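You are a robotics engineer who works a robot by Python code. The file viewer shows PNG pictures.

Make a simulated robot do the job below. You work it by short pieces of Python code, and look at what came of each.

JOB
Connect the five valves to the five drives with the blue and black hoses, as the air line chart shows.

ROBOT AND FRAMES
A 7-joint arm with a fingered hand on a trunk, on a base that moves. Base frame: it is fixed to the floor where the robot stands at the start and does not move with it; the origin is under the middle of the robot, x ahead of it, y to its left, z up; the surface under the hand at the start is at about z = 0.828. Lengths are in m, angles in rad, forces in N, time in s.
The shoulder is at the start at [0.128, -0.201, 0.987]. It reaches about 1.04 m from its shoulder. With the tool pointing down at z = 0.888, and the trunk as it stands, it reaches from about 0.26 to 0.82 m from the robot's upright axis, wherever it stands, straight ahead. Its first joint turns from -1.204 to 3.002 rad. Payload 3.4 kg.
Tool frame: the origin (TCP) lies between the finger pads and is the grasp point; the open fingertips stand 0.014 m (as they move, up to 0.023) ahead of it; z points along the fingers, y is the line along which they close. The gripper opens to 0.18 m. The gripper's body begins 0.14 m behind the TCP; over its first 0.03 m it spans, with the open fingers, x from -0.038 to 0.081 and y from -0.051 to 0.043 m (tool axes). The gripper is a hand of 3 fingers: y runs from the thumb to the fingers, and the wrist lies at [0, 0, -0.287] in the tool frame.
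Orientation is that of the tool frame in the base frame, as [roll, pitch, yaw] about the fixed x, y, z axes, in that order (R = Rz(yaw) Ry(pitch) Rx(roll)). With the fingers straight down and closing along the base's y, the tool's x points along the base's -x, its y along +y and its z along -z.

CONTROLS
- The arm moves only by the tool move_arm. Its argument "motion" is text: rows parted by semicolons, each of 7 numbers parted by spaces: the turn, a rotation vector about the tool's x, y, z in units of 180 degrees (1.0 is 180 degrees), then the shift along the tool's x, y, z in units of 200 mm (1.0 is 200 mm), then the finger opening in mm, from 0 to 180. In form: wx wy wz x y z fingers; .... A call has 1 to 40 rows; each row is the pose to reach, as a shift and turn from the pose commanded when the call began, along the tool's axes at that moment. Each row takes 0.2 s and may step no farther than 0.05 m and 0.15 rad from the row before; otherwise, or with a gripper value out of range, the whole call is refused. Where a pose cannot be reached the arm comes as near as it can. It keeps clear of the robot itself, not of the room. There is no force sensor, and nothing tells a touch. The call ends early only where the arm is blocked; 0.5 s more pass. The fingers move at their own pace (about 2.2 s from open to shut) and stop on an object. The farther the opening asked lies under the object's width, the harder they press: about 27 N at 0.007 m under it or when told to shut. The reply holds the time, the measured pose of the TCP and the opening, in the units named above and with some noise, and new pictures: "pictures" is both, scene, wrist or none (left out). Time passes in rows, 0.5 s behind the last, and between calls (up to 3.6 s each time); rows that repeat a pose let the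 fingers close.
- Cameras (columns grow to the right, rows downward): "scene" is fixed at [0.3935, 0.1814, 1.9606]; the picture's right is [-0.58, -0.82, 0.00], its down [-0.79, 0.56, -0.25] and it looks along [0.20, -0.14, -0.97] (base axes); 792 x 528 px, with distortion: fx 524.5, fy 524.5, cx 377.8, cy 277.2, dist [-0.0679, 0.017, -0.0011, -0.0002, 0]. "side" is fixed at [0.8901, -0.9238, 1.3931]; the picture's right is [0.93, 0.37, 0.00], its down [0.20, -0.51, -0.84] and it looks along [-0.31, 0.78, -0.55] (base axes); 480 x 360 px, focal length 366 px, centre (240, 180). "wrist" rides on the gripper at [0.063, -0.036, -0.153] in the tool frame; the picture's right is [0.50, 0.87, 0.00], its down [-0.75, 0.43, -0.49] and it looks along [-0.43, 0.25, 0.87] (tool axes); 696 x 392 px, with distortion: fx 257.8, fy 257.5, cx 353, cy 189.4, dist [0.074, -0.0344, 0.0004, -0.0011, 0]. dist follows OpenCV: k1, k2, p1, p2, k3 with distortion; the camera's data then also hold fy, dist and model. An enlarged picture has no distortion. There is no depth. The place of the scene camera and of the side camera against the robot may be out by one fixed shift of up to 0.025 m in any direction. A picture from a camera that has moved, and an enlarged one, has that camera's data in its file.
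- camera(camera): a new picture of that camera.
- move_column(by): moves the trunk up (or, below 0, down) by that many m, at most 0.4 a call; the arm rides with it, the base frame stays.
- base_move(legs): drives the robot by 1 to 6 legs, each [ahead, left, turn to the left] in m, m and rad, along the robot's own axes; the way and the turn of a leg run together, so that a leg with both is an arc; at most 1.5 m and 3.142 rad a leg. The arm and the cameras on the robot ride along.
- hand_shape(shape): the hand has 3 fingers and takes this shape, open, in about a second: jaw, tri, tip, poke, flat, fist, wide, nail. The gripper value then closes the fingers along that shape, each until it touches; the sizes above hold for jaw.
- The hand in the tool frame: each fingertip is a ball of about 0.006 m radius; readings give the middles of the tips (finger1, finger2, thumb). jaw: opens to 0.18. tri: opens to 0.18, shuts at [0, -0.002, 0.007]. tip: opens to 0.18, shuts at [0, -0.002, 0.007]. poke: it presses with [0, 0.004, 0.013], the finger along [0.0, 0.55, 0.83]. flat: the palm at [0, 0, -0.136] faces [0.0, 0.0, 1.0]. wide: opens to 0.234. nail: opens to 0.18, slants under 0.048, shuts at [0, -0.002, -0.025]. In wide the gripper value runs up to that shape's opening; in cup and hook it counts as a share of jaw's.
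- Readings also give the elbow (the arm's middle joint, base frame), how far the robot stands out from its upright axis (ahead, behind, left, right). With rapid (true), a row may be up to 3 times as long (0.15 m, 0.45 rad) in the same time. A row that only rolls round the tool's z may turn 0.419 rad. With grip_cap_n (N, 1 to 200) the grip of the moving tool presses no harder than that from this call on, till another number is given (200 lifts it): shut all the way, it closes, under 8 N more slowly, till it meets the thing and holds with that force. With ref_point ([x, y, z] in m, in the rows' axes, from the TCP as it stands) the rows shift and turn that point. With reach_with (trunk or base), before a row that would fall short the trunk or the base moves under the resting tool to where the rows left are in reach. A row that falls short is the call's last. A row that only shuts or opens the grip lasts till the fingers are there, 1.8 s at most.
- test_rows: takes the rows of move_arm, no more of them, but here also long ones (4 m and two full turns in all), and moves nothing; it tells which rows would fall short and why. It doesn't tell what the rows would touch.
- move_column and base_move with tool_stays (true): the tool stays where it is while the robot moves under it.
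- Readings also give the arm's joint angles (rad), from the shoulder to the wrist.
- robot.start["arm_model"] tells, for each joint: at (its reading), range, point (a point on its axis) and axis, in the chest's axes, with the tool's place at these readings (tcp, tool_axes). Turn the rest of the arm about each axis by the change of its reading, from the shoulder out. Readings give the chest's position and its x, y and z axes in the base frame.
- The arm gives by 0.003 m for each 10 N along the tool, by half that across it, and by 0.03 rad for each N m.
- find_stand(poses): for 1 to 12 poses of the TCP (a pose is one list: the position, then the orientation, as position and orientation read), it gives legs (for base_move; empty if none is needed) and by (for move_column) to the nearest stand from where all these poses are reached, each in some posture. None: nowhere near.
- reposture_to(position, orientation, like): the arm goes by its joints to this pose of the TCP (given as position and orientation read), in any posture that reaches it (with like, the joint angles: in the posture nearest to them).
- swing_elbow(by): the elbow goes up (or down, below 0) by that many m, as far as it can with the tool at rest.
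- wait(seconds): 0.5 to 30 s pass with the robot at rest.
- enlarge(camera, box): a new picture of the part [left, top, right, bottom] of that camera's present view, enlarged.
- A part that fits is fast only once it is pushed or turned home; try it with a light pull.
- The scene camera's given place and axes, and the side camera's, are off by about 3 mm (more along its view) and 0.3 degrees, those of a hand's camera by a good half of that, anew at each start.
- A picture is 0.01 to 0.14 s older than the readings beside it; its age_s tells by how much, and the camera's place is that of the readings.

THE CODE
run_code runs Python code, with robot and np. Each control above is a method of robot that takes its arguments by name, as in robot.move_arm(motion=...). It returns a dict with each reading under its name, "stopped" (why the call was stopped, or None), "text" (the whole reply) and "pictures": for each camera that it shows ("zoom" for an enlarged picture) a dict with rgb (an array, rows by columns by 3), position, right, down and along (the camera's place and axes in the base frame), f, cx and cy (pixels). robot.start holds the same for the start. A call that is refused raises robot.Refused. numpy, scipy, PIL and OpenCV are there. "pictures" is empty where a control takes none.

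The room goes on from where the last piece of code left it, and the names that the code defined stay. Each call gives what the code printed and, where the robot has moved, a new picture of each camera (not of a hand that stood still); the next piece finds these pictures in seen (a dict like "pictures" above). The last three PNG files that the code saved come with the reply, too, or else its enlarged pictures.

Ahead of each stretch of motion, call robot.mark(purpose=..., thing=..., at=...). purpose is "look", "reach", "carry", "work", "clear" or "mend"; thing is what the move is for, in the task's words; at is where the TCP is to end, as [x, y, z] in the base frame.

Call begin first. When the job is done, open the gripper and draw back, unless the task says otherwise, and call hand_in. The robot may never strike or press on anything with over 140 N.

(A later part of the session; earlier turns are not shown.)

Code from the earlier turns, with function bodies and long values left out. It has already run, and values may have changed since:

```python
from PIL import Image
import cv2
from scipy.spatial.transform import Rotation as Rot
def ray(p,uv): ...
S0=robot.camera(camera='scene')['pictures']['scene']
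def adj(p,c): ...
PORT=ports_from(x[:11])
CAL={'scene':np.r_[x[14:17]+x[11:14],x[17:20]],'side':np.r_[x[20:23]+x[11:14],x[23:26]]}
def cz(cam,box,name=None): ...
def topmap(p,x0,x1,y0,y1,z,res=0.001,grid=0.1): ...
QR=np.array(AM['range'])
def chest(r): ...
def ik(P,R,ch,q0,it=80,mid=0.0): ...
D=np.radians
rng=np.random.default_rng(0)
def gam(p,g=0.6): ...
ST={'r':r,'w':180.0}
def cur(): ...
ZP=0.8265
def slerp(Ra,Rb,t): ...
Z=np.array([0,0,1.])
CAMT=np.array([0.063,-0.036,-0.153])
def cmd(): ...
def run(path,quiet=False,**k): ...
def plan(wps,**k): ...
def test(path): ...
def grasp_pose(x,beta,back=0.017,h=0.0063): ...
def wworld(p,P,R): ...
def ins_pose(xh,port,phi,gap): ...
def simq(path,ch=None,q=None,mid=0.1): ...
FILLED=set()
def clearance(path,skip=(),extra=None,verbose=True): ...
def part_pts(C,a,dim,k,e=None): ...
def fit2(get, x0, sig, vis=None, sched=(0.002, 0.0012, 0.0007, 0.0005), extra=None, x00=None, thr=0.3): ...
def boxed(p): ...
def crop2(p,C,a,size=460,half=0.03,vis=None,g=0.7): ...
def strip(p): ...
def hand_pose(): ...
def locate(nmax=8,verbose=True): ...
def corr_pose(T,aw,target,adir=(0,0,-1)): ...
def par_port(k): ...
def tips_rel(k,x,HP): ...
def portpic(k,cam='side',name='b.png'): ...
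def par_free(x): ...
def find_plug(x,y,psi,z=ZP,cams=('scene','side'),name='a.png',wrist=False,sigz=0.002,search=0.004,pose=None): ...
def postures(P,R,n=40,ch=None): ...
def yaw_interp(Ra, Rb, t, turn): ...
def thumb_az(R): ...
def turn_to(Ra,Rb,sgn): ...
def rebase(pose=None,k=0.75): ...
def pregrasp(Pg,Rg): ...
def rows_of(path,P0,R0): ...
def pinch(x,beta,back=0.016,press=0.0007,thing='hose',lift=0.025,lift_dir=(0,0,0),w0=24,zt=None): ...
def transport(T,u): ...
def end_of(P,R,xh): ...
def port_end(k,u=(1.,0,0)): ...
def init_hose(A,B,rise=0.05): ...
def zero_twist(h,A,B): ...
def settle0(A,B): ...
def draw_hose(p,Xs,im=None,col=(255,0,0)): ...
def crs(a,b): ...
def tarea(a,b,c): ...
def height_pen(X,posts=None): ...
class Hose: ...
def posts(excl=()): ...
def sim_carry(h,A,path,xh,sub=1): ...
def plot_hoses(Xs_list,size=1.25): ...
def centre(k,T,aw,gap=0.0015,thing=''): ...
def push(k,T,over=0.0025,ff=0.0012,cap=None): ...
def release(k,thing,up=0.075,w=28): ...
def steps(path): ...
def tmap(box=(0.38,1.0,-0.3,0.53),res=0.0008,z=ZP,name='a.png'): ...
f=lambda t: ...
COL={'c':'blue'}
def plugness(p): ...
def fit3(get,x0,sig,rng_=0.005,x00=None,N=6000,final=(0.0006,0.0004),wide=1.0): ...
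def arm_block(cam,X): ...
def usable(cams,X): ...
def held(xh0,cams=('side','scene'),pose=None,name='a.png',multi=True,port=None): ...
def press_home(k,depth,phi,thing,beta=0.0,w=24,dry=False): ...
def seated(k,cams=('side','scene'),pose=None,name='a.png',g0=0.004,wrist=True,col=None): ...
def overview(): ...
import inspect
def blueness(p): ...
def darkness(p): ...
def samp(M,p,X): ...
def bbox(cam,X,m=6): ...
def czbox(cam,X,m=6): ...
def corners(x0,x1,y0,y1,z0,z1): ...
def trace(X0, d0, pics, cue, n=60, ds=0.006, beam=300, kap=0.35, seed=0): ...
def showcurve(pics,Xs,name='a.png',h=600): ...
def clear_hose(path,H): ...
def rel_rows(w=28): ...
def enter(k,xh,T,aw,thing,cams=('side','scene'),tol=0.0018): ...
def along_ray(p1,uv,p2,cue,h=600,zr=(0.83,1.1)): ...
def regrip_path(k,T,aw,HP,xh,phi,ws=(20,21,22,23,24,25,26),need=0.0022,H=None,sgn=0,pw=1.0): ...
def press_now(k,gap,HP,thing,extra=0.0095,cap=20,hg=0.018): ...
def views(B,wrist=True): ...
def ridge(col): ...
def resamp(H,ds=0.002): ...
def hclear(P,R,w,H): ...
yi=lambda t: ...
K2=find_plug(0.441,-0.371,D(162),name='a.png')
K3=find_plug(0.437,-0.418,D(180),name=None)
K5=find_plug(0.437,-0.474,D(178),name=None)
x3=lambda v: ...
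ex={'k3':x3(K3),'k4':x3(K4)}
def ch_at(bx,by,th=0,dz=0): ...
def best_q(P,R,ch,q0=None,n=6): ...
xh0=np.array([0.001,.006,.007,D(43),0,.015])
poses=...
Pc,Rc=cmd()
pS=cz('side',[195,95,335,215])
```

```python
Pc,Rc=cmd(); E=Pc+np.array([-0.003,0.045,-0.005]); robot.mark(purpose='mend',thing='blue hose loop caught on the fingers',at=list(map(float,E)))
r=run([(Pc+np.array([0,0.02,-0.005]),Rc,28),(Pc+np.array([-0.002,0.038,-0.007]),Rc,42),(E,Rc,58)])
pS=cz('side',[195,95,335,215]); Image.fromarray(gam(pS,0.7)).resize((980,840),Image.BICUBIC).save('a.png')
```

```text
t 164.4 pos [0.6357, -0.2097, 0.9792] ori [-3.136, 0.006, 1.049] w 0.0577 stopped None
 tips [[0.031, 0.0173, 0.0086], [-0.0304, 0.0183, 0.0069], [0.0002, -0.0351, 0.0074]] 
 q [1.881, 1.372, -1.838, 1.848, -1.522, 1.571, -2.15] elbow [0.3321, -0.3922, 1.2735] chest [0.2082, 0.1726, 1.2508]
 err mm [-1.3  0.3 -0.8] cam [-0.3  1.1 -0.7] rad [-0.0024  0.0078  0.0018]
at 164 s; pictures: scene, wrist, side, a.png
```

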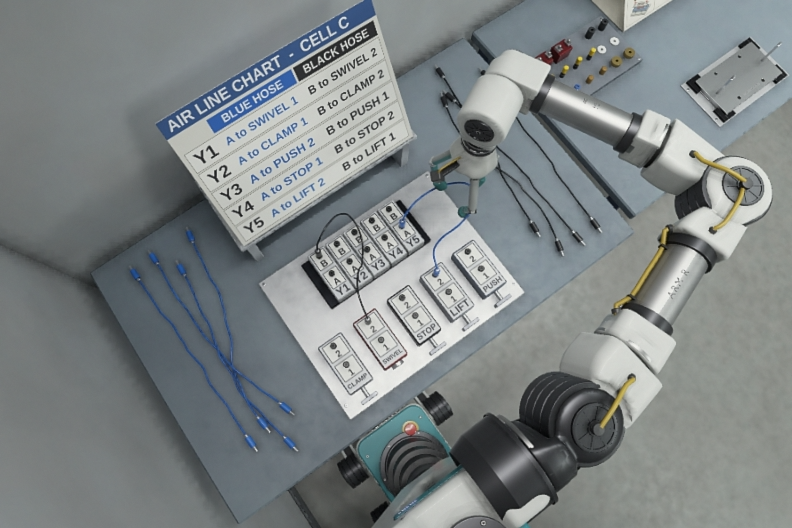

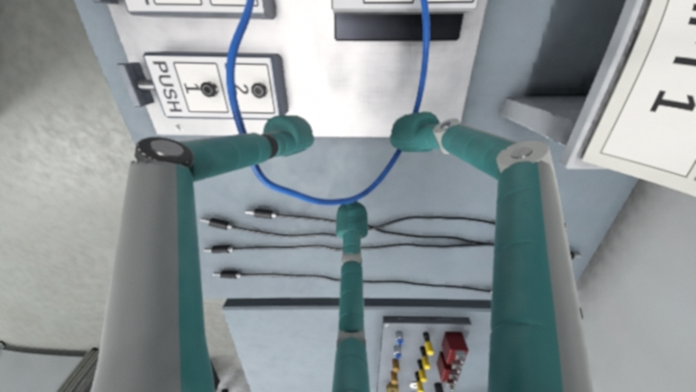

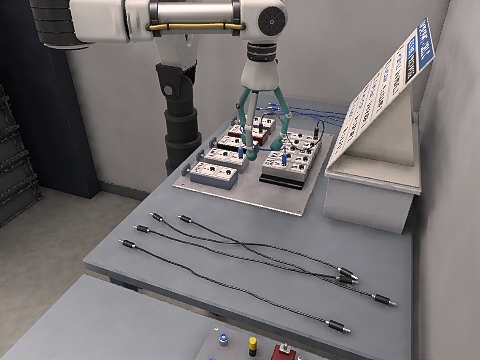

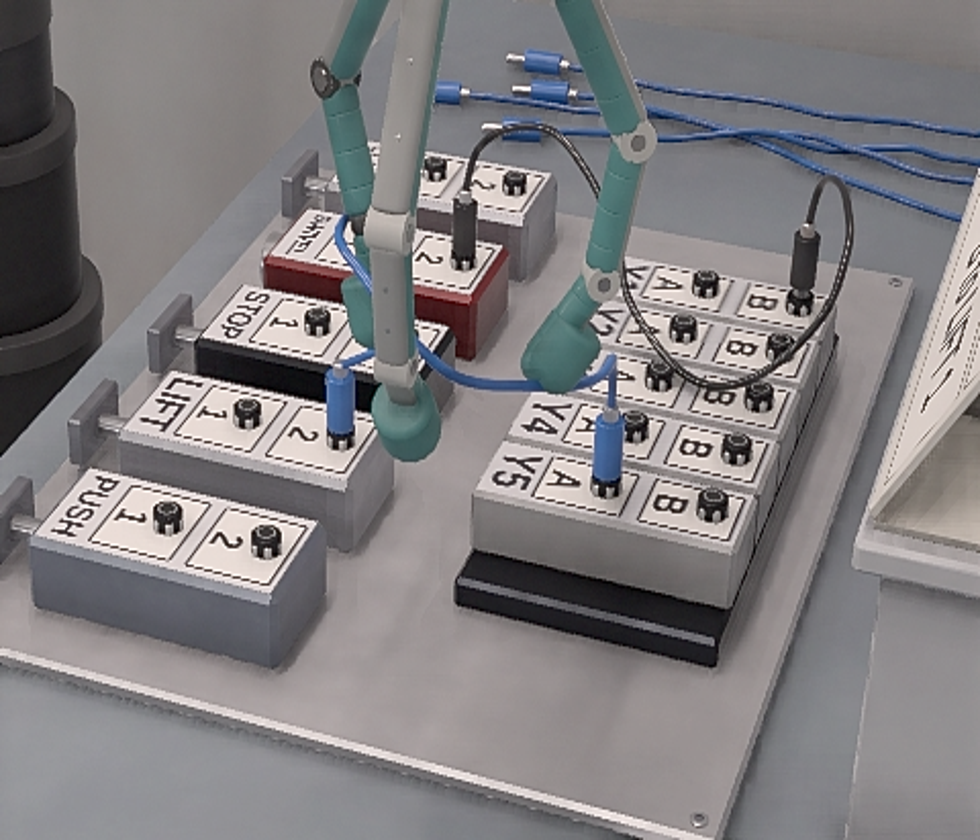

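```python
B=corners(0.52,0.72,-0.28,-0.07,0.88,1.04); pics=views(B)
Hb1=trace(PORT['Y5A']+Z*0.030,[0.0,-0.3,1],pics,ridge('blue'),n=70,kap=0.2,beam=500); print(Hb1[::4]); showcurve(pics,[Hb1],h=520)
P,R=hand_pose(); print(np.array(ST['r']['fingertips'])@R.T+P); print(clear_hose([(P,R,58)],resamp(Hb1)))
```

```text
[[ 0.6735 -0.0948  0.9084]
 [ 0.6785 -0.1119  0.9244]
 [ 0.6825 -0.1317  0.9373]
 [ 0.6815 -0.1516  0.9504]
 [ 0.6763 -0.1682  0.9664]
 [ 0.6697 -0.1655  0.9885]
 [ 0.6636 -0.1536  1.0083]
 [ 0.6598 -0.1355  1.0234]
 [ 0.6567 -0.1131  1.0305]
 [ 0.6534 -0.0905  1.0237]
 [ 0.6476 -0.0724  1.0092]
 [ 0.6413 -0.0526  0.9977]
 [ 0.6341 -0.0318  0.9882]
 [ 0.6273 -0.0108  0.9788]
 [ 0.6203  0.0102  0.9695]
 [ 0.6137  0.0313  0.9603]
 [ 0.6082  0.0527  0.9508]
 [ 0.6022  0.074   0.9416]]
[[ 0.666  -0.1912  0.9705]
 [ 0.6363 -0.245   0.9725]
 [ 0.6053 -0.1918  0.9721]]
[(np.float64(11.7), 6, 57)]
at 164 s; pictures: none, as the robot has not moved
```

```python
pw=wworld(seen['wrist'],P,R) if False else seen['wrist']
Ms=[cv2.GaussianBlur(blueness(p),(0,0),1.5) for p in pics[:2]]
for uv in [(425,40),(418,105),(398,155),(370,190),(335,202),(290,193),(258,172),(238,125),(230,70),(240,30)]:
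    d=ray(pw,uv)[0]; t=np.linspace(0.08,0.35,1400); X=pw['position']+t[:,None]*d; out=[]
    for M,p in zip(Ms,pics):
        v=samp(M,p,X); out.append([np.round(X[i],3).tolist() for i in range(1,len(v)-1) if v[i]>0.55 and v[i]==v[max(0,i-25):i+25].max()])
    print(uv,'scene',out[0],'side',out[1])
showcurve(pics[:2],[],h=620)
```

```text
(425, 40) scene [[0.673, -0.136, 0.976], [0.705, -0.136, 0.839]] side [[0.657, -0.136, 1.045], [0.68, -0.136, 0.946], [0.686, -0.136, 0.922]]
(418, 105) scene [[0.678, -0.171, 0.961]] side [[0.656, -0.153, 1.052]]
(398, 155) scene [[0.667, -0.202, 0.968]] side [[0.653, -0.172, 1.045], [0.667, -0.202, 0.97]]
(370, 190) scene [[0.648, -0.222, 0.982], [0.649, -0.228, 0.971], [0.649, -0.234, 0.961], [0.651, -0.247, 0.938]] side [[0.648, -0.224, 0.979]]
(335, 202) scene [] side []
(290, 193) scene [] side [[0.601, -0.211, 1.005]]
(258, 172) scene [] side [[0.586, -0.197, 1.008]]
(238, 125) scene [[0.581, -0.172, 1.007]] side [[0.577, -0.174, 0.999]]
(230, 70) scene [[0.578, -0.149, 0.996]] side []
(240, 30) scene [[0.581, -0.133, 0.981]] side [[0.573, -0.132, 0.959], [0.556, -0.131, 0.913]]
at 164 s; pictures: a.png
```

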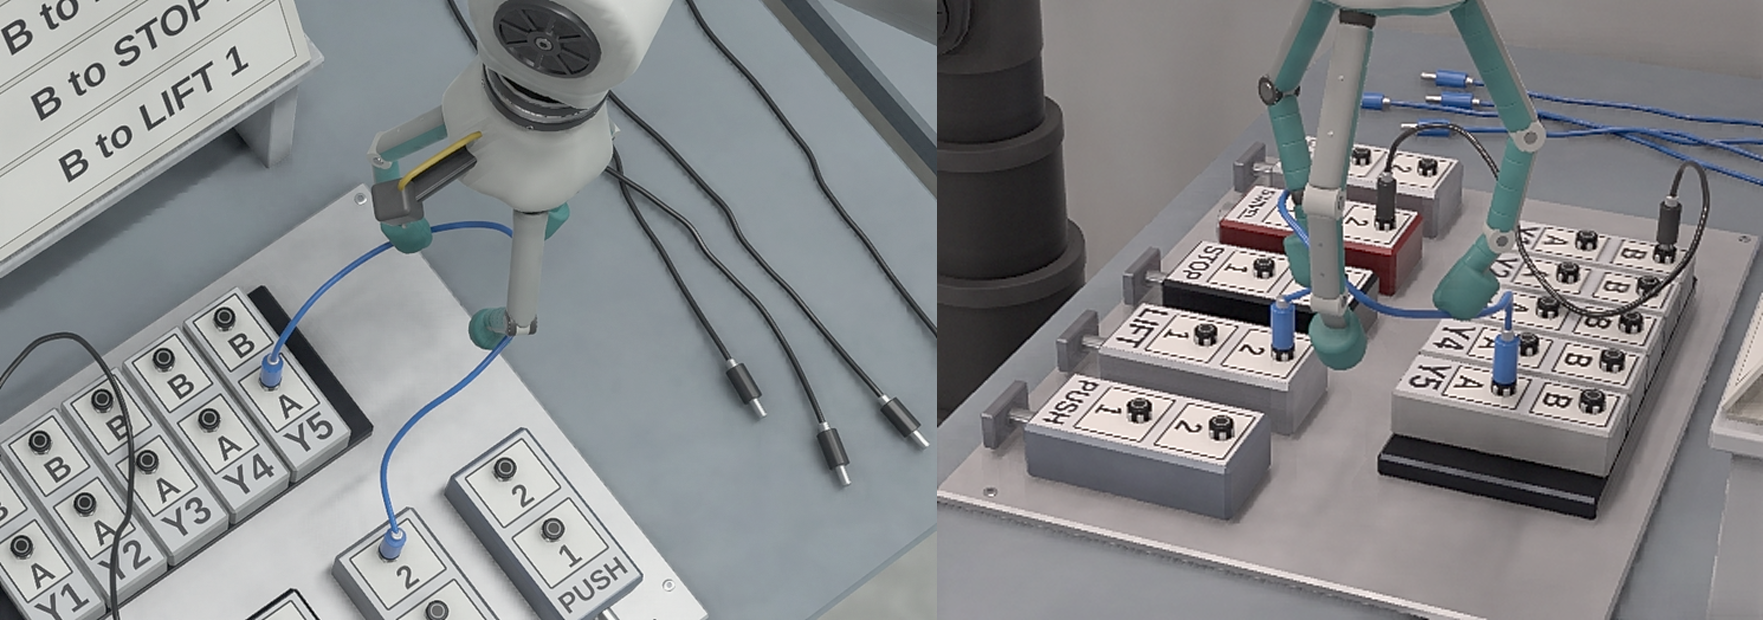

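```python
Pc,Rc=cmd(); E=Pc+np.array([0,0.004,0.075]); robot.mark(purpose='clear',thing='blue hose loop',at=list(map(float,E)))
r=run([(Pc+np.array([0.001,0.004,0.008]),Rc,48),(Pc+np.array([0.001,0.005,0.04]),Rc,46),(E,Rc,44)])
pS=cz('side',[195,80,335,200]); Image.fromarray(gam(pS,0.7)).resize((980,840),Image.BICUBIC).save('a.png')
```

```text
t 165.5 pos [0.6371, -0.2051, 1.0545] ori [-3.135, 0.004, 1.049] w 0.0432 stopped None
 tips [[0.0255, 0.0135, 0.0075], [-0.0233, 0.0139, 0.0068], [-0.0003, -0.0282, 0.0065]] 
 q [1.983, 1.347, -1.772, 1.82, -1.452, 1.721, -2.143] elbow [0.3424, -0.3882, 1.291] chest [0.2103, 0.1726, 1.2535]
 err mm [ 0.1  0.9 -0.5] cam [ 0.6  1.4 -1.1] rad [-0.0002  0.0077  0.0018]
at 165 s; pictures: scene, wrist, side, a.png
```

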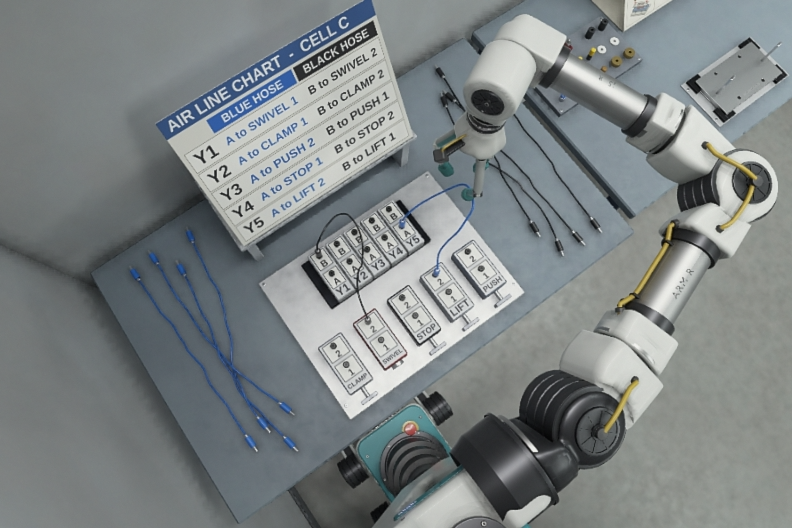

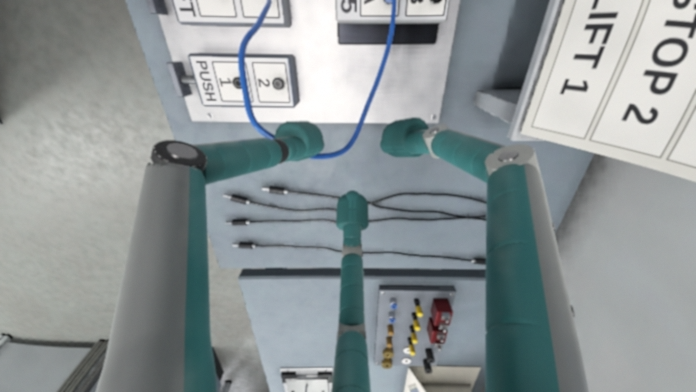

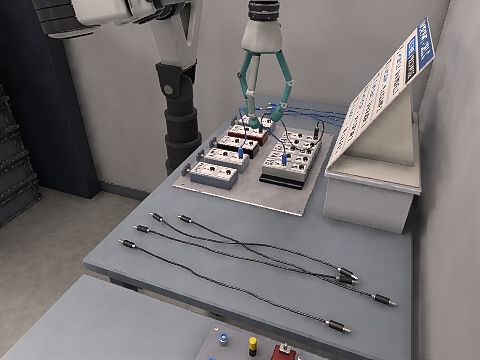

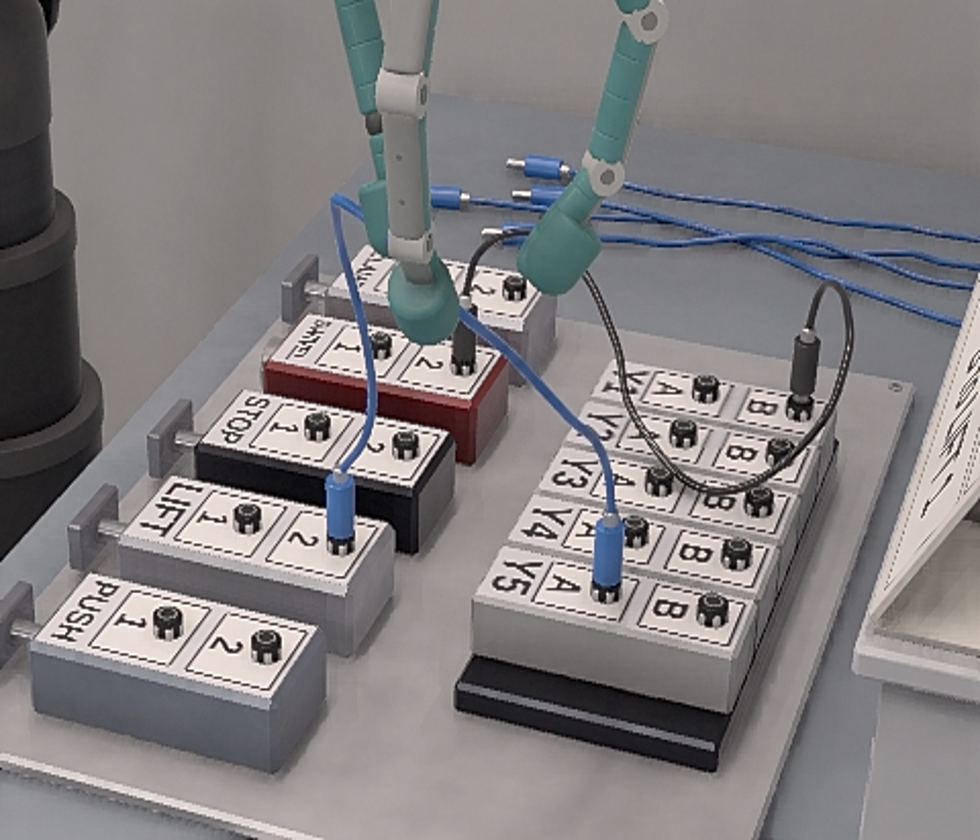

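```python
B=corners(0.53,0.72,-0.26,-0.07,0.88,1.08); pics=views(B); P,R=hand_pose()
print(np.array(ST['r']['fingertips'])@R.T+P)
pw=seen['wrist']; Ms=[cv2.GaussianBlur(blueness(p),(0,0),1.5) for p in pics[:2]]
for uv in [(388,45),(375,85),(360,125),(345,150),(325,156),(265,133),(250,115),(243,85),(243,50),(260,20)]:
    d=ray(pw,uv)[0]; t=np.linspace(0.08,0.35,1400); X=pw['position']+t[:,None]*d; out=[]
    for M,p in zip(Ms,pics):
        v=samp(M,p,X); out.append([np.round(X[i],3).tolist() for i in range(1,len(v)-1) if v[i]>0.55 and v[i]==v[max(0,i-25):i+25].max()])
    print(uv,'scene',out[0],'side',out[1])
showcurve(pics,[],h=520)
```

```text
[[ 0.6612 -0.1895  1.0465]
 [ 0.6372 -0.232   1.0474]
 [ 0.6122 -0.191   1.0479]]
(388, 45) scene [[0.665, -0.135, 0.967]] side []
(375, 85) scene [[0.654, -0.161, 0.994]] side [[0.649, -0.152, 1.061], [0.65, -0.153, 1.051], [0.654, -0.161, 0.99]]
(360, 125) scene [[0.642, -0.185, 1.018]] side []
(345, 150) scene [[0.632, -0.197, 1.036], [0.627, -0.251, 0.894]] side []
(325, 156) scene [[0.62, -0.192, 1.06]] side []
(265, 133) scene [[0.609, -0.158, 1.125], [0.582, -0.182, 1.048]] side [[0.583, -0.181, 1.051]]
(250, 115) scene [[0.609, -0.15, 1.132], [0.575, -0.171, 1.046]] side [[0.575, -0.171, 1.048]]
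(243, 85) scene [[0.569, -0.156, 1.034]] side [[0.572, -0.155, 1.04]]
(243, 50) scene [[0.565, -0.138, 1.012]] side [[0.572, -0.138, 1.03]]
(260, 20) scene [[0.614, -0.128, 1.128], [0.568, -0.12, 0.974]] side [[0.547, -0.116, 0.906]]
at 165 s; pictures: none, as the robot has not moved
```

```python
Pc,Rc=cmd(); E=Pc+np.array([0.003,0.012,0.04]); robot.mark(purpose='clear',thing='blue hose loop',at=list(map(float,E)))
r=run([(Pc+np.array([0.002,0.011,0.012]),Rc,44),(E,Rc,40)])
pS=cz('side',[195,70,335,190]); Image.fromarray(gam(pS,0.7)).resize((980,840),Image.BICUBIC).save('a.png')
```

```text
t 166.5 pos [0.6402, -0.1921, 1.0935] ori [-3.135, 0.006, 1.049] w 0.0379 stopped None
 tips [[0.0224, 0.0127, 0.0065], [-0.0209, 0.0131, 0.0065], [-0.0006, -0.0262, 0.0084]] 
 q [2.018, 1.297, -1.723, 1.794, -1.41, 1.794, -2.112] elbow [0.353, -0.3812, 1.3032] chest [0.2104, 0.1727, 1.2535]
 err mm [ 0.2  1.9 -1.5] cam [ 0.8  2.8 -1.3] rad [-0.0019  0.0087  0.0018]
at 167 s; pictures: scene, wrist, side, a.png
```

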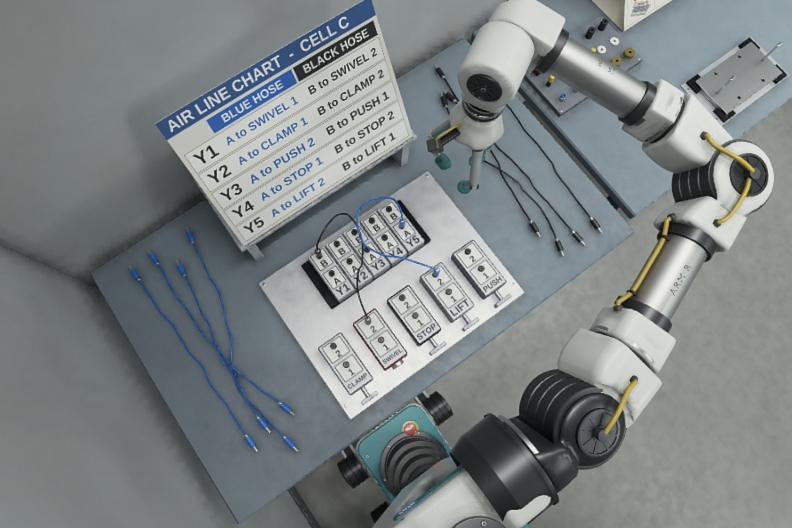

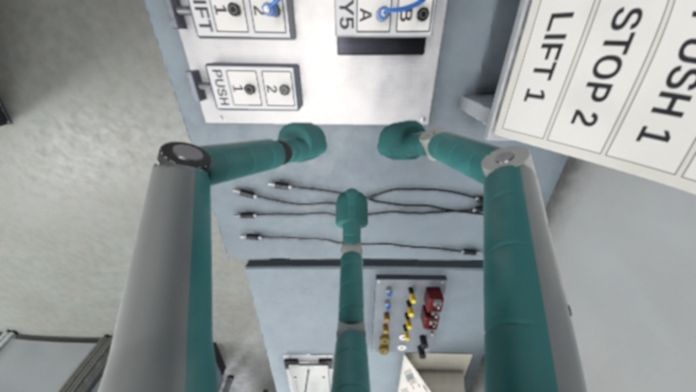

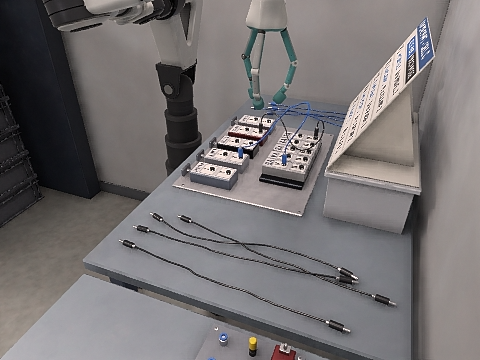

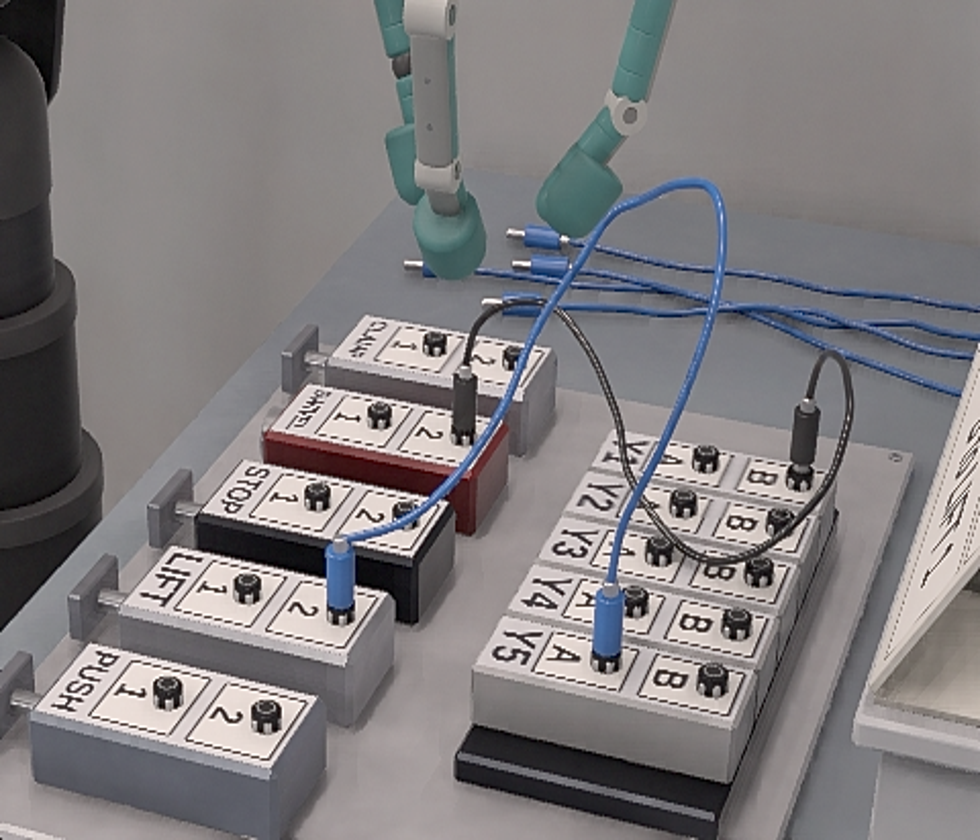

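```python
def bmove(legs,**k):
    b0=np.array(ST['r']['robot x, y, heading']); r=robot.base_move(legs=legs,**k); ST['r']=r; P,R=cur()
    Rc=cmd()[1] if k.get('tool_stays') else Rot.from_rotvec([0,0,r['robot x, y, heading'][2]-b0[2]]).as_matrix()@cmd()[1]
    ST['cmd']=(P,slerp(Rc,R,0.5)); print(r['stopped'],r['clock'],r['robot x, y, heading'],P); return r
xg=[K2[0],K2[1],K2[3]+D(5)]; Pg,Rg=grasp_pose(xg,D(51))
robot.mark(purpose='reach',thing='black hose plug',at=list(map(float,Pg)))
r=bmove([[-0.02,-0.18,0]])
pS=cz('side',[195,70,335,190]); Image.fromarray(gam(pS,0.7)).resize((980,840),Image.BICUBIC).save('a.png')
```

```text
None 168.9 [0.1781, -0.0011, 0.006] [ 0.6233 -0.3706  1.0929]
at 169 s; pictures: scene, wrist, side, a.png
```

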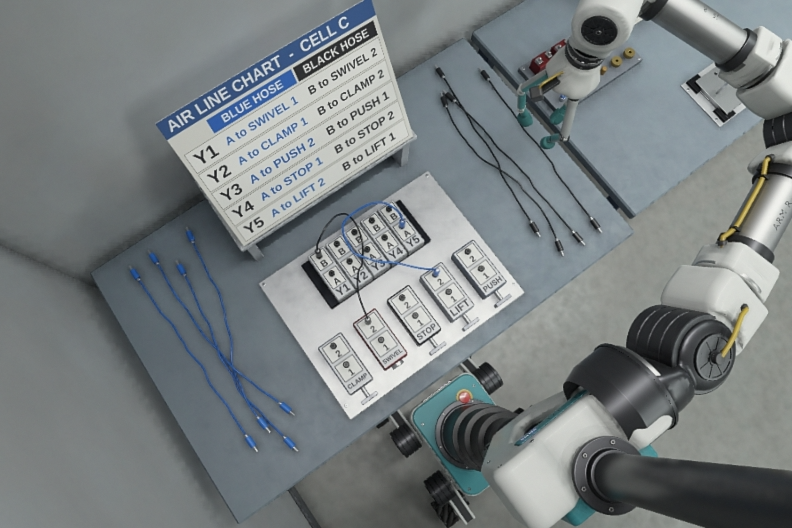

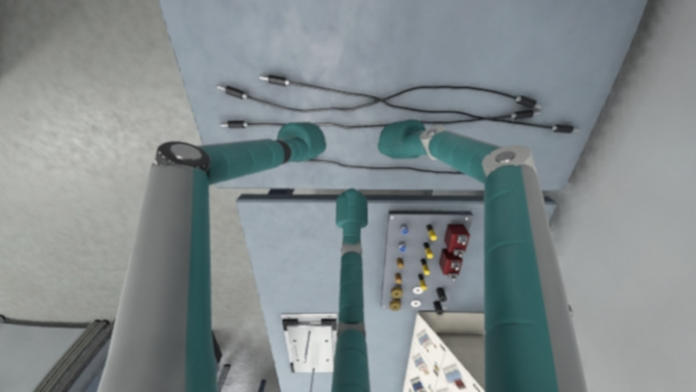

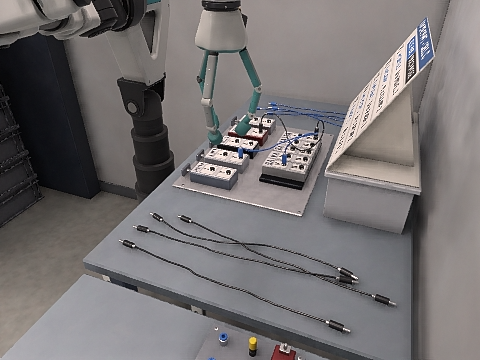

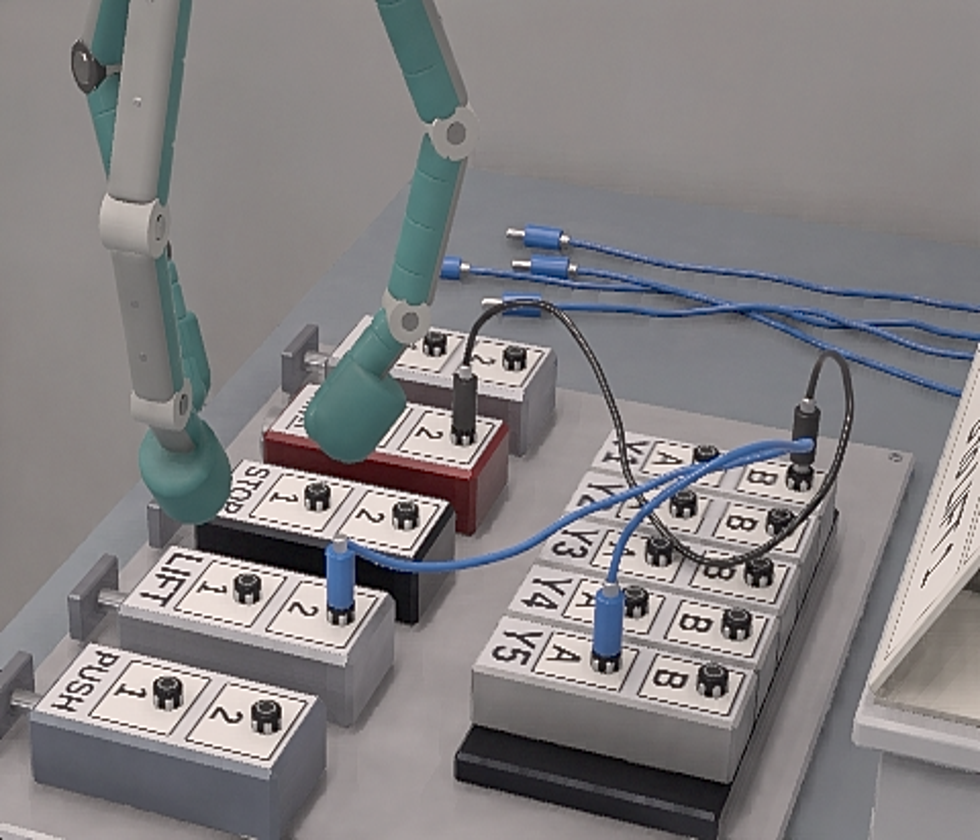

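```python
import glob
fs=sorted(glob.glob('*_zoom.png'),key=lambda s:int(s.split('_')[0])); print(len(fs),fs[:30])
im=topmap(adj(S0,CAL['scene']),0.38,1.0,0.2,0.53,ZP,0.0006,0.1); Image.fromarray(im).save('a.png')
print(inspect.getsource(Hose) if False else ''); 
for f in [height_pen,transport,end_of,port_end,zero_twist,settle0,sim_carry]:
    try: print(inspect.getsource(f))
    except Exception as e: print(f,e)
```

```text
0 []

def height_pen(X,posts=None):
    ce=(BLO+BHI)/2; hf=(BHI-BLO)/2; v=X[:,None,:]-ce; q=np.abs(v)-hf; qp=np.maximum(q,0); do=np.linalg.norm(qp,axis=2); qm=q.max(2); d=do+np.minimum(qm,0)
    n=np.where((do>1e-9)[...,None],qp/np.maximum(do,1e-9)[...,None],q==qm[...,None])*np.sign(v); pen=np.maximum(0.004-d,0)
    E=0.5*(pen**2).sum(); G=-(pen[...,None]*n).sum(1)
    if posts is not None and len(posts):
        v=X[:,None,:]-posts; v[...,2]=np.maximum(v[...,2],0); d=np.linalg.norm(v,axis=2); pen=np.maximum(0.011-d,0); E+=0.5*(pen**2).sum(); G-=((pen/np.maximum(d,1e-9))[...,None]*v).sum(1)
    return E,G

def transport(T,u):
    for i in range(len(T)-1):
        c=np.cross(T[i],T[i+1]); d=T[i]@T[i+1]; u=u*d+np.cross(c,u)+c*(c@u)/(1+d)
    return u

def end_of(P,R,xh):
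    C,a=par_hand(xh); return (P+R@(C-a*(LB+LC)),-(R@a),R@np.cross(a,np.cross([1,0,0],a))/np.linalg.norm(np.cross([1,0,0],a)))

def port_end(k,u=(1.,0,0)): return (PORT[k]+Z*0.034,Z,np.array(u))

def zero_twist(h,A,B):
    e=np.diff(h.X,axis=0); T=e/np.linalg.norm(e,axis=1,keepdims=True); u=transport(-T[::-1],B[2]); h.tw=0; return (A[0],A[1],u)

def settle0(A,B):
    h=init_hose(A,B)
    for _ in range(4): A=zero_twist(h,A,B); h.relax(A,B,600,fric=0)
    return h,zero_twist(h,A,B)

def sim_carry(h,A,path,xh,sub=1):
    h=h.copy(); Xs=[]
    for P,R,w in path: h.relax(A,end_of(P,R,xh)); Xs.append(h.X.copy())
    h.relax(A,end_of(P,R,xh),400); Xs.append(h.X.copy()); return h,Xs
at 169 s; pictures: a.png
```

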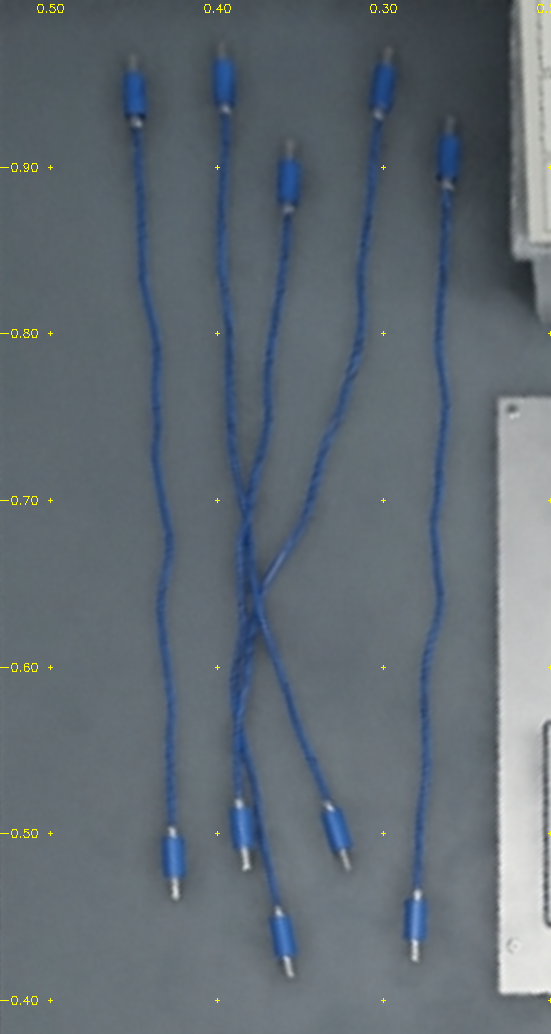

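```python
B=corners(0.50,0.79,-0.14,0.14,0.86,0.99); pics=views(B,wrist=False)
HOSE={}
HOSE['b1']=trace(PORT['Y5A']+Z*0.030,[0.1,0.3,1],pics,ridge('blue'),n=70,kap=0.2,beam=500)
HOSE['k1']=trace(PORT['Y1B']+Z*0.034,[0.1,-0.3,1],pics,ridge('black'),n=69,kap=0.2,beam=500)
showcurve(pics,list(HOSE.values()),h=560)
def port_report():
    for k,p in PORT.items():
        if k in FILLED: continue
        o=[]
        for n,H in HOSE.items():
            H=resamp(H); d=np.hypot(*(H-p)[:,:2].T); i=d.argmin()
            if d[i]<0.03: o.append('%s %.0f mm at az %.0f, h %.0f'%(n,d[i]*1000,np.degrees(np.arctan2(*(H[i]-p)[[1,0]]))%360,(H[i,2]-p[2])*1000))
        if o: print(k,o)
port_report()
Pp=pregrasp(Pg,Rg); Pc,Rc=cmd()
path=plan([(np.array([0.50,-0.385,0.95]),slerp(Rc,Rg,0.8),28),(Pp+np.array([0.005,0,0.04]),Rg,24),(Pp,Rg,24,0.5)],blend=0.7)
clearance(path,extra=ex); t=test(path); print(simq(path)[::3])
```

```text
Y2A ['b1 17 mm at az 288, h 20', 'k1 24 mm at az 218, h -24']
Y2B ['b1 19 mm at az 248, h 36', 'k1 22 mm at az 28, h 68']
Y3A ['b1 24 mm at az 129, h 14', 'k1 10 mm at az 52, h -8']
Y3B ['b1 15 mm at az 3, h 57', 'k1 9 mm at az 264, h 8']
Y4B ['b1 7 mm at az 336, h 74']
Y5B ['b1 21 mm at az 124, h 76']
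clear mm: [('k4', np.float64(16.9), 9), ('table', np.float64(19.1), 9), ('k3', np.float64(22.7), 9), ('board', np.float64(104.9), 9), ('table2', np.float64(113.8), 9)]
10 rows: every row is in reach

[[ 1.9793  1.3079 -1.7349  1.7779 -1.3921  1.7879 -2.1579  0.      0.3333 -0.5689  1.2952]
 [ 1.7301  1.36   -1.7374  1.7403 -1.31    1.8157 -2.3608  0.      0.3214 -0.5752  1.2609]
 [ 1.4317  1.3348 -1.7383  1.6822 -1.2835  1.7841 -2.5323  0.      0.3284 -0.5721  1.2262]
 [ 1.2843  1.3057 -1.7015  1.6453 -1.3155  1.7162 -2.5731  0.      0.334  -0.5683  1.2069]]
at 169 s; pictures: scene, wrist, side, a.png
```

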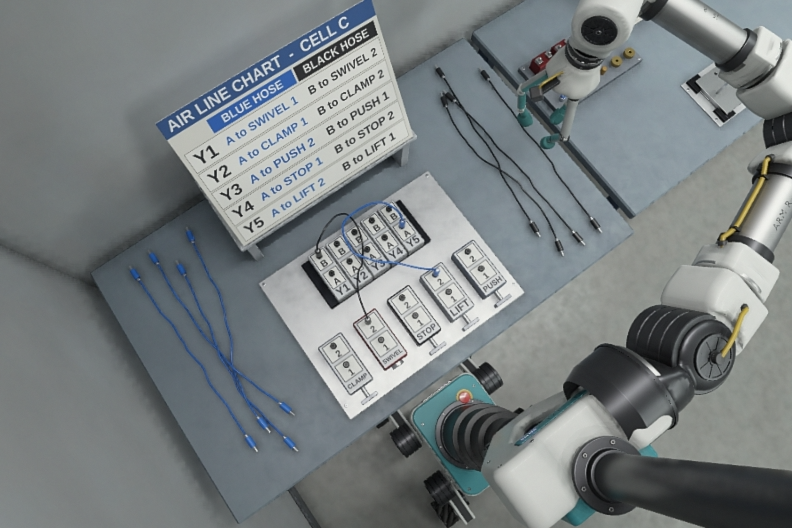

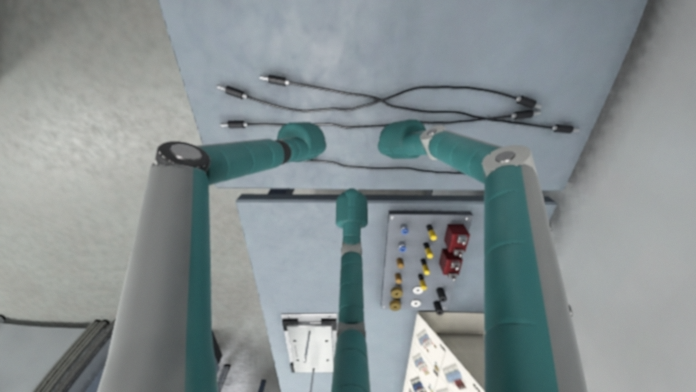

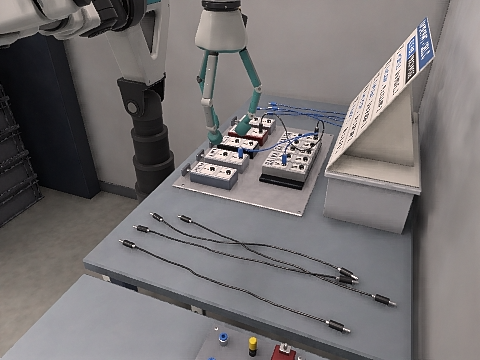

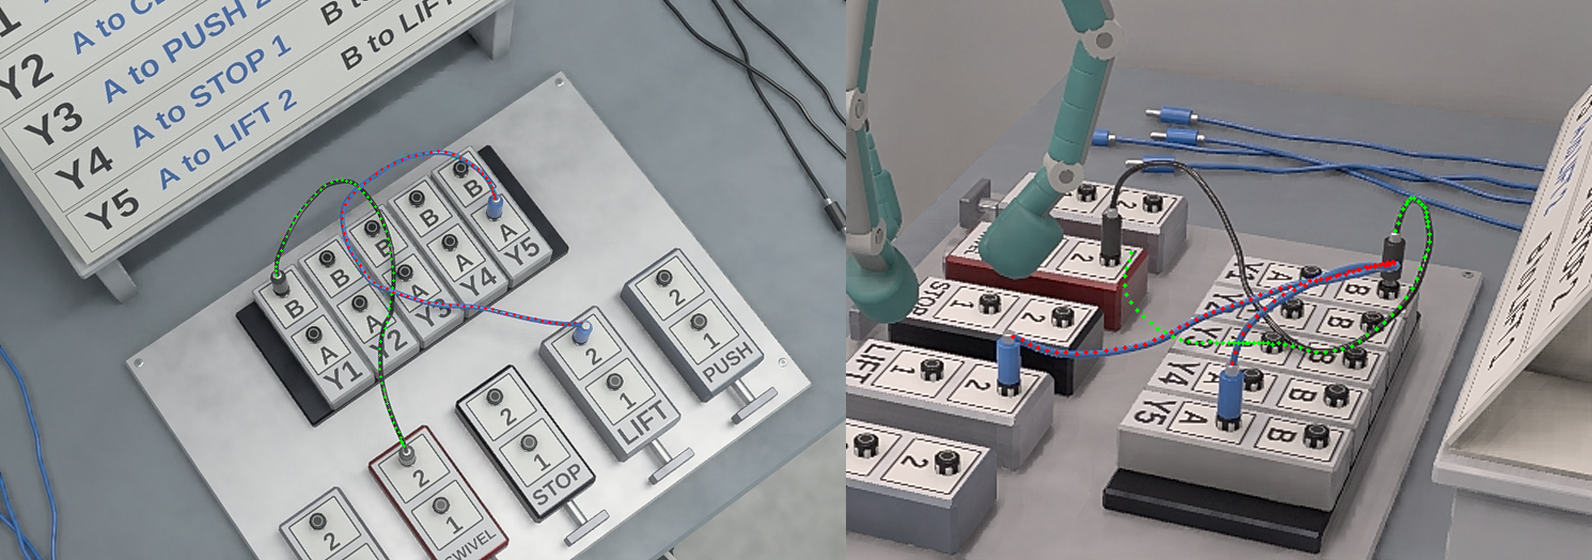

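```python
robot.mark(purpose='reach',thing='black hose plug',at=list(map(float,Pg)))
r=run(path); COL['c']='black'
xw=find_plug(K2[0],K2[1],K2[3],cams=(),wrist=True,sigz=1e-4,search=0); print((xw[:2]-K2[:2])*1000)
```

```text
t 172.1 pos [0.4552, -0.3724, 0.8589] ori [-2.458, 0.005, 1.323] w 0.0247 stopped None
 tips [[0.0158, 0.009, 0.0075], [-0.0161, 0.0105, 0.0068], [-0.0006, -0.0189, 0.0072]] 
 q [1.51, 1.304, -1.974, 1.669, -1.267, 1.656, -2.573] elbow [0.3408, -0.563, 1.2299] chest [0.1903, -0.0076, 1.2566]
 err mm [-1.   1.6  2.8] cam [0.5 1.2 2.6] rad [-0.0041  0.004  -0.0021]
plug [ 0.4433 -0.3689  0.8265] psi 160.9 pitch -0.0 [(74, 59)]
[1.6525 1.4084]
at 172 s; pictures: scene, wrist, side, a.png
```

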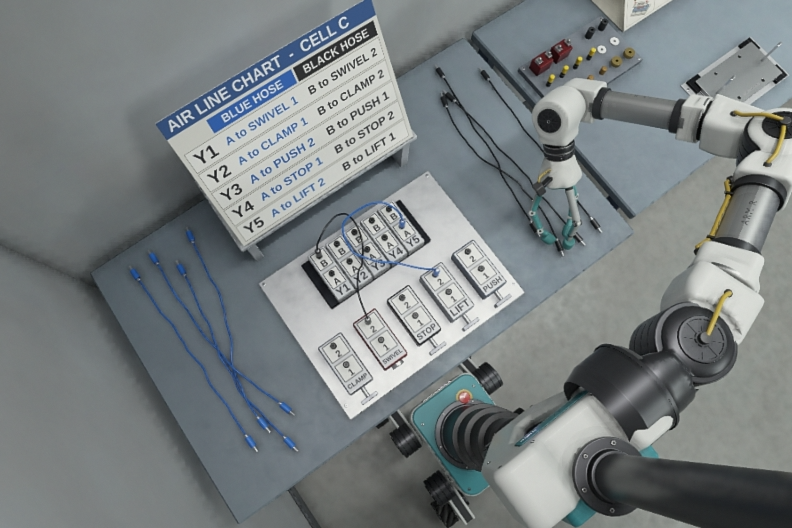

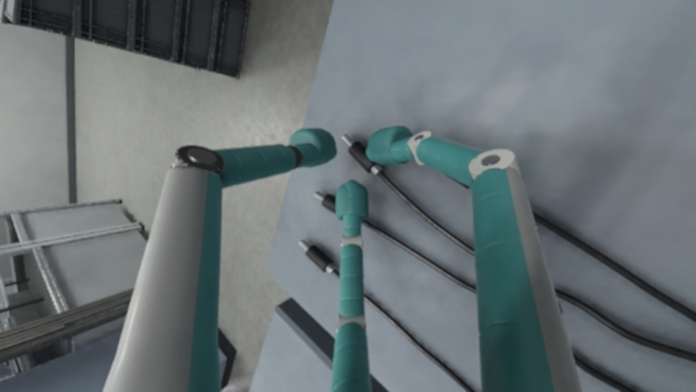

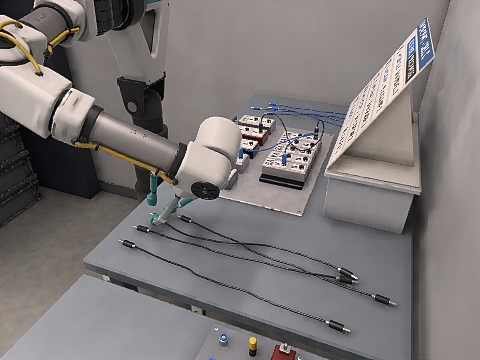

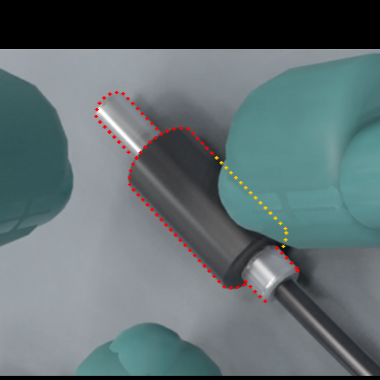

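```python
P,R=hand_pose(); cam=P+R@CAMT; A=[];b=[]
for K in (K2,K3,K5):
    v=find_plug(K[0],K[1],K[3],cams=(),wrist=True,sigz=1e-4,search=0,name=None); d=K[:3]-cam; s=d[:2]/-d[2]; print((v[:2]-K[:2])*1000,s)
    A+=[[-1,0,-s[0]],[0,-1,-s[1]]]; b+=list(v[:2]-K[:2])
A=np.array(A); b=np.array(b); W=np.eye(3)/0.0015
sol=np.linalg.lstsq(np.vstack([A/0.0004,W]),np.r_[b/0.0004,0,0,0],rcond=None)[0]; print('hand really at +',sol*1000)
v=find_plug(K2[0],K2[1],K2[3],cams=(),wrist=True,sigz=0.004,search=0,name=None)
```

```text
plug [ 0.4433 -0.3689  0.8265] psi 160.9 pitch -0.0 [(74, 61)]
[1.6599 1.4071] [-0.5535 -0.244 ]
plug [ 0.4345 -0.4176  0.8265] psi 181.9 pitch -0.1 [(49, 45)]
[1.2864 1.452 ] [-0.6019 -0.5244]
plug [ 0.4349 -0.4723  0.8266] psi 175.7 pitch -0.0 [(92, 69)]
[1.1706 1.1313] [-0.6007 -0.8391]
hand really at + [-1.3259 -1.286   0.0255]
plug [ 0.4442 -0.3685  0.8281] psi 161.7 pitch -1.5 [(73, 63)]
at 172 s; pictures: 880_zoom.png, 881_zoom.png, 882_zoom.png
```

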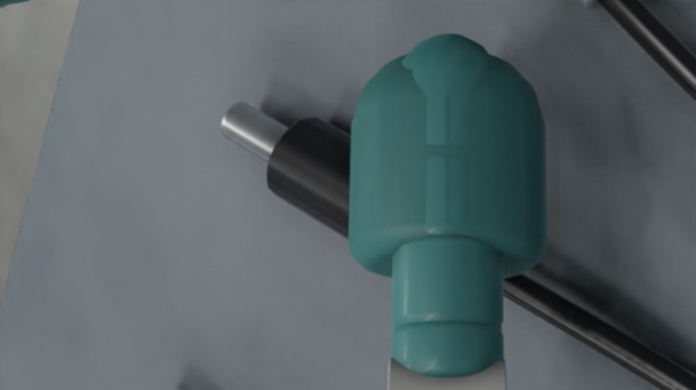

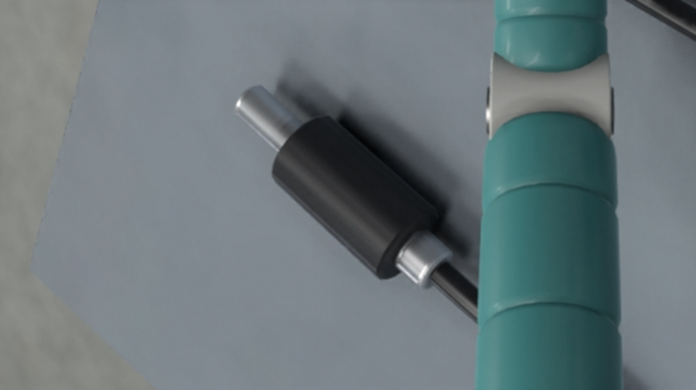

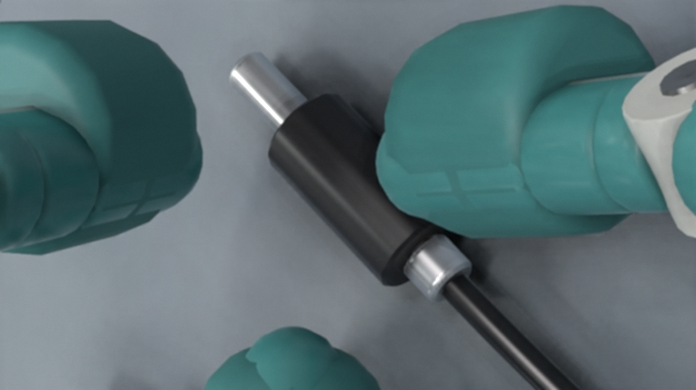

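```python
rebase(k=0.9)
xa=[xw[0]-0.0003,xw[1]-0.0003,K2[3]+D(5)]
ok=pinch(xa,D(51),thing='black hose plug',lift_dir=(0.003,0,0))
xh,T,aw,HP=held([0,.005,.007,D(44),0,.015],pose=hand_pose())
```

```text
t 173.9 pos [0.4446, -0.3727, 0.8365] ori [-2.459, -0.004, 1.323] w 0.0135 stopped None
 tips [[0.0114, 0.0039, 0.0066], [-0.0099, 0.0047, 0.0065], [0.0, -0.0096, 0.0061]] 
 q [1.463, 1.304, -1.983, 1.669, -1.279, 1.599, -2.588] elbow [0.3383, -0.5611, 1.2236] chest [0.1902, -0.0073, 1.2566]
 err mm [-1.  -2.8  1.1] cam [-0.3 -2.1  1.1] rad [ 0.0043  0.0009 -0.0021]
span 0.0213
t 175.3 pos [0.4461, -0.3717, 0.8585] ori [-2.461, -0.006, 1.322] w 0.0121 stopped None
 tips [[0.0106, 0.0053, 0.0056], [-0.0099, 0.0047, 0.0065], [-0.0002, -0.0068, 0.0061]] 
 q [1.494, 1.326, -1.953, 1.698, -1.272, 1.655, -2.567] elbow [0.3299, -0.5686, 1.2336] chest [0.1903, -0.0076, 1.2566]
 err mm [-2.5 -1.8 -2.6] cam [-1.4 -2.6  0.4] rad [ 0.0058 -0.0016 -0.0031]
in hand M [1.2 6.4 6.5] beta 46.3 side 2.2 back 14.9 shift [-1.4 -0.5  0.7] ['side', 'scene'] [(31, 25), (12, 12), (53, 35)] 
 tip [ 0.4206 -0.3633  0.8482] axis [-0.9558  0.2822 -0.0825]
at 175 s; pictures: scene, wrist, side, a.png
```

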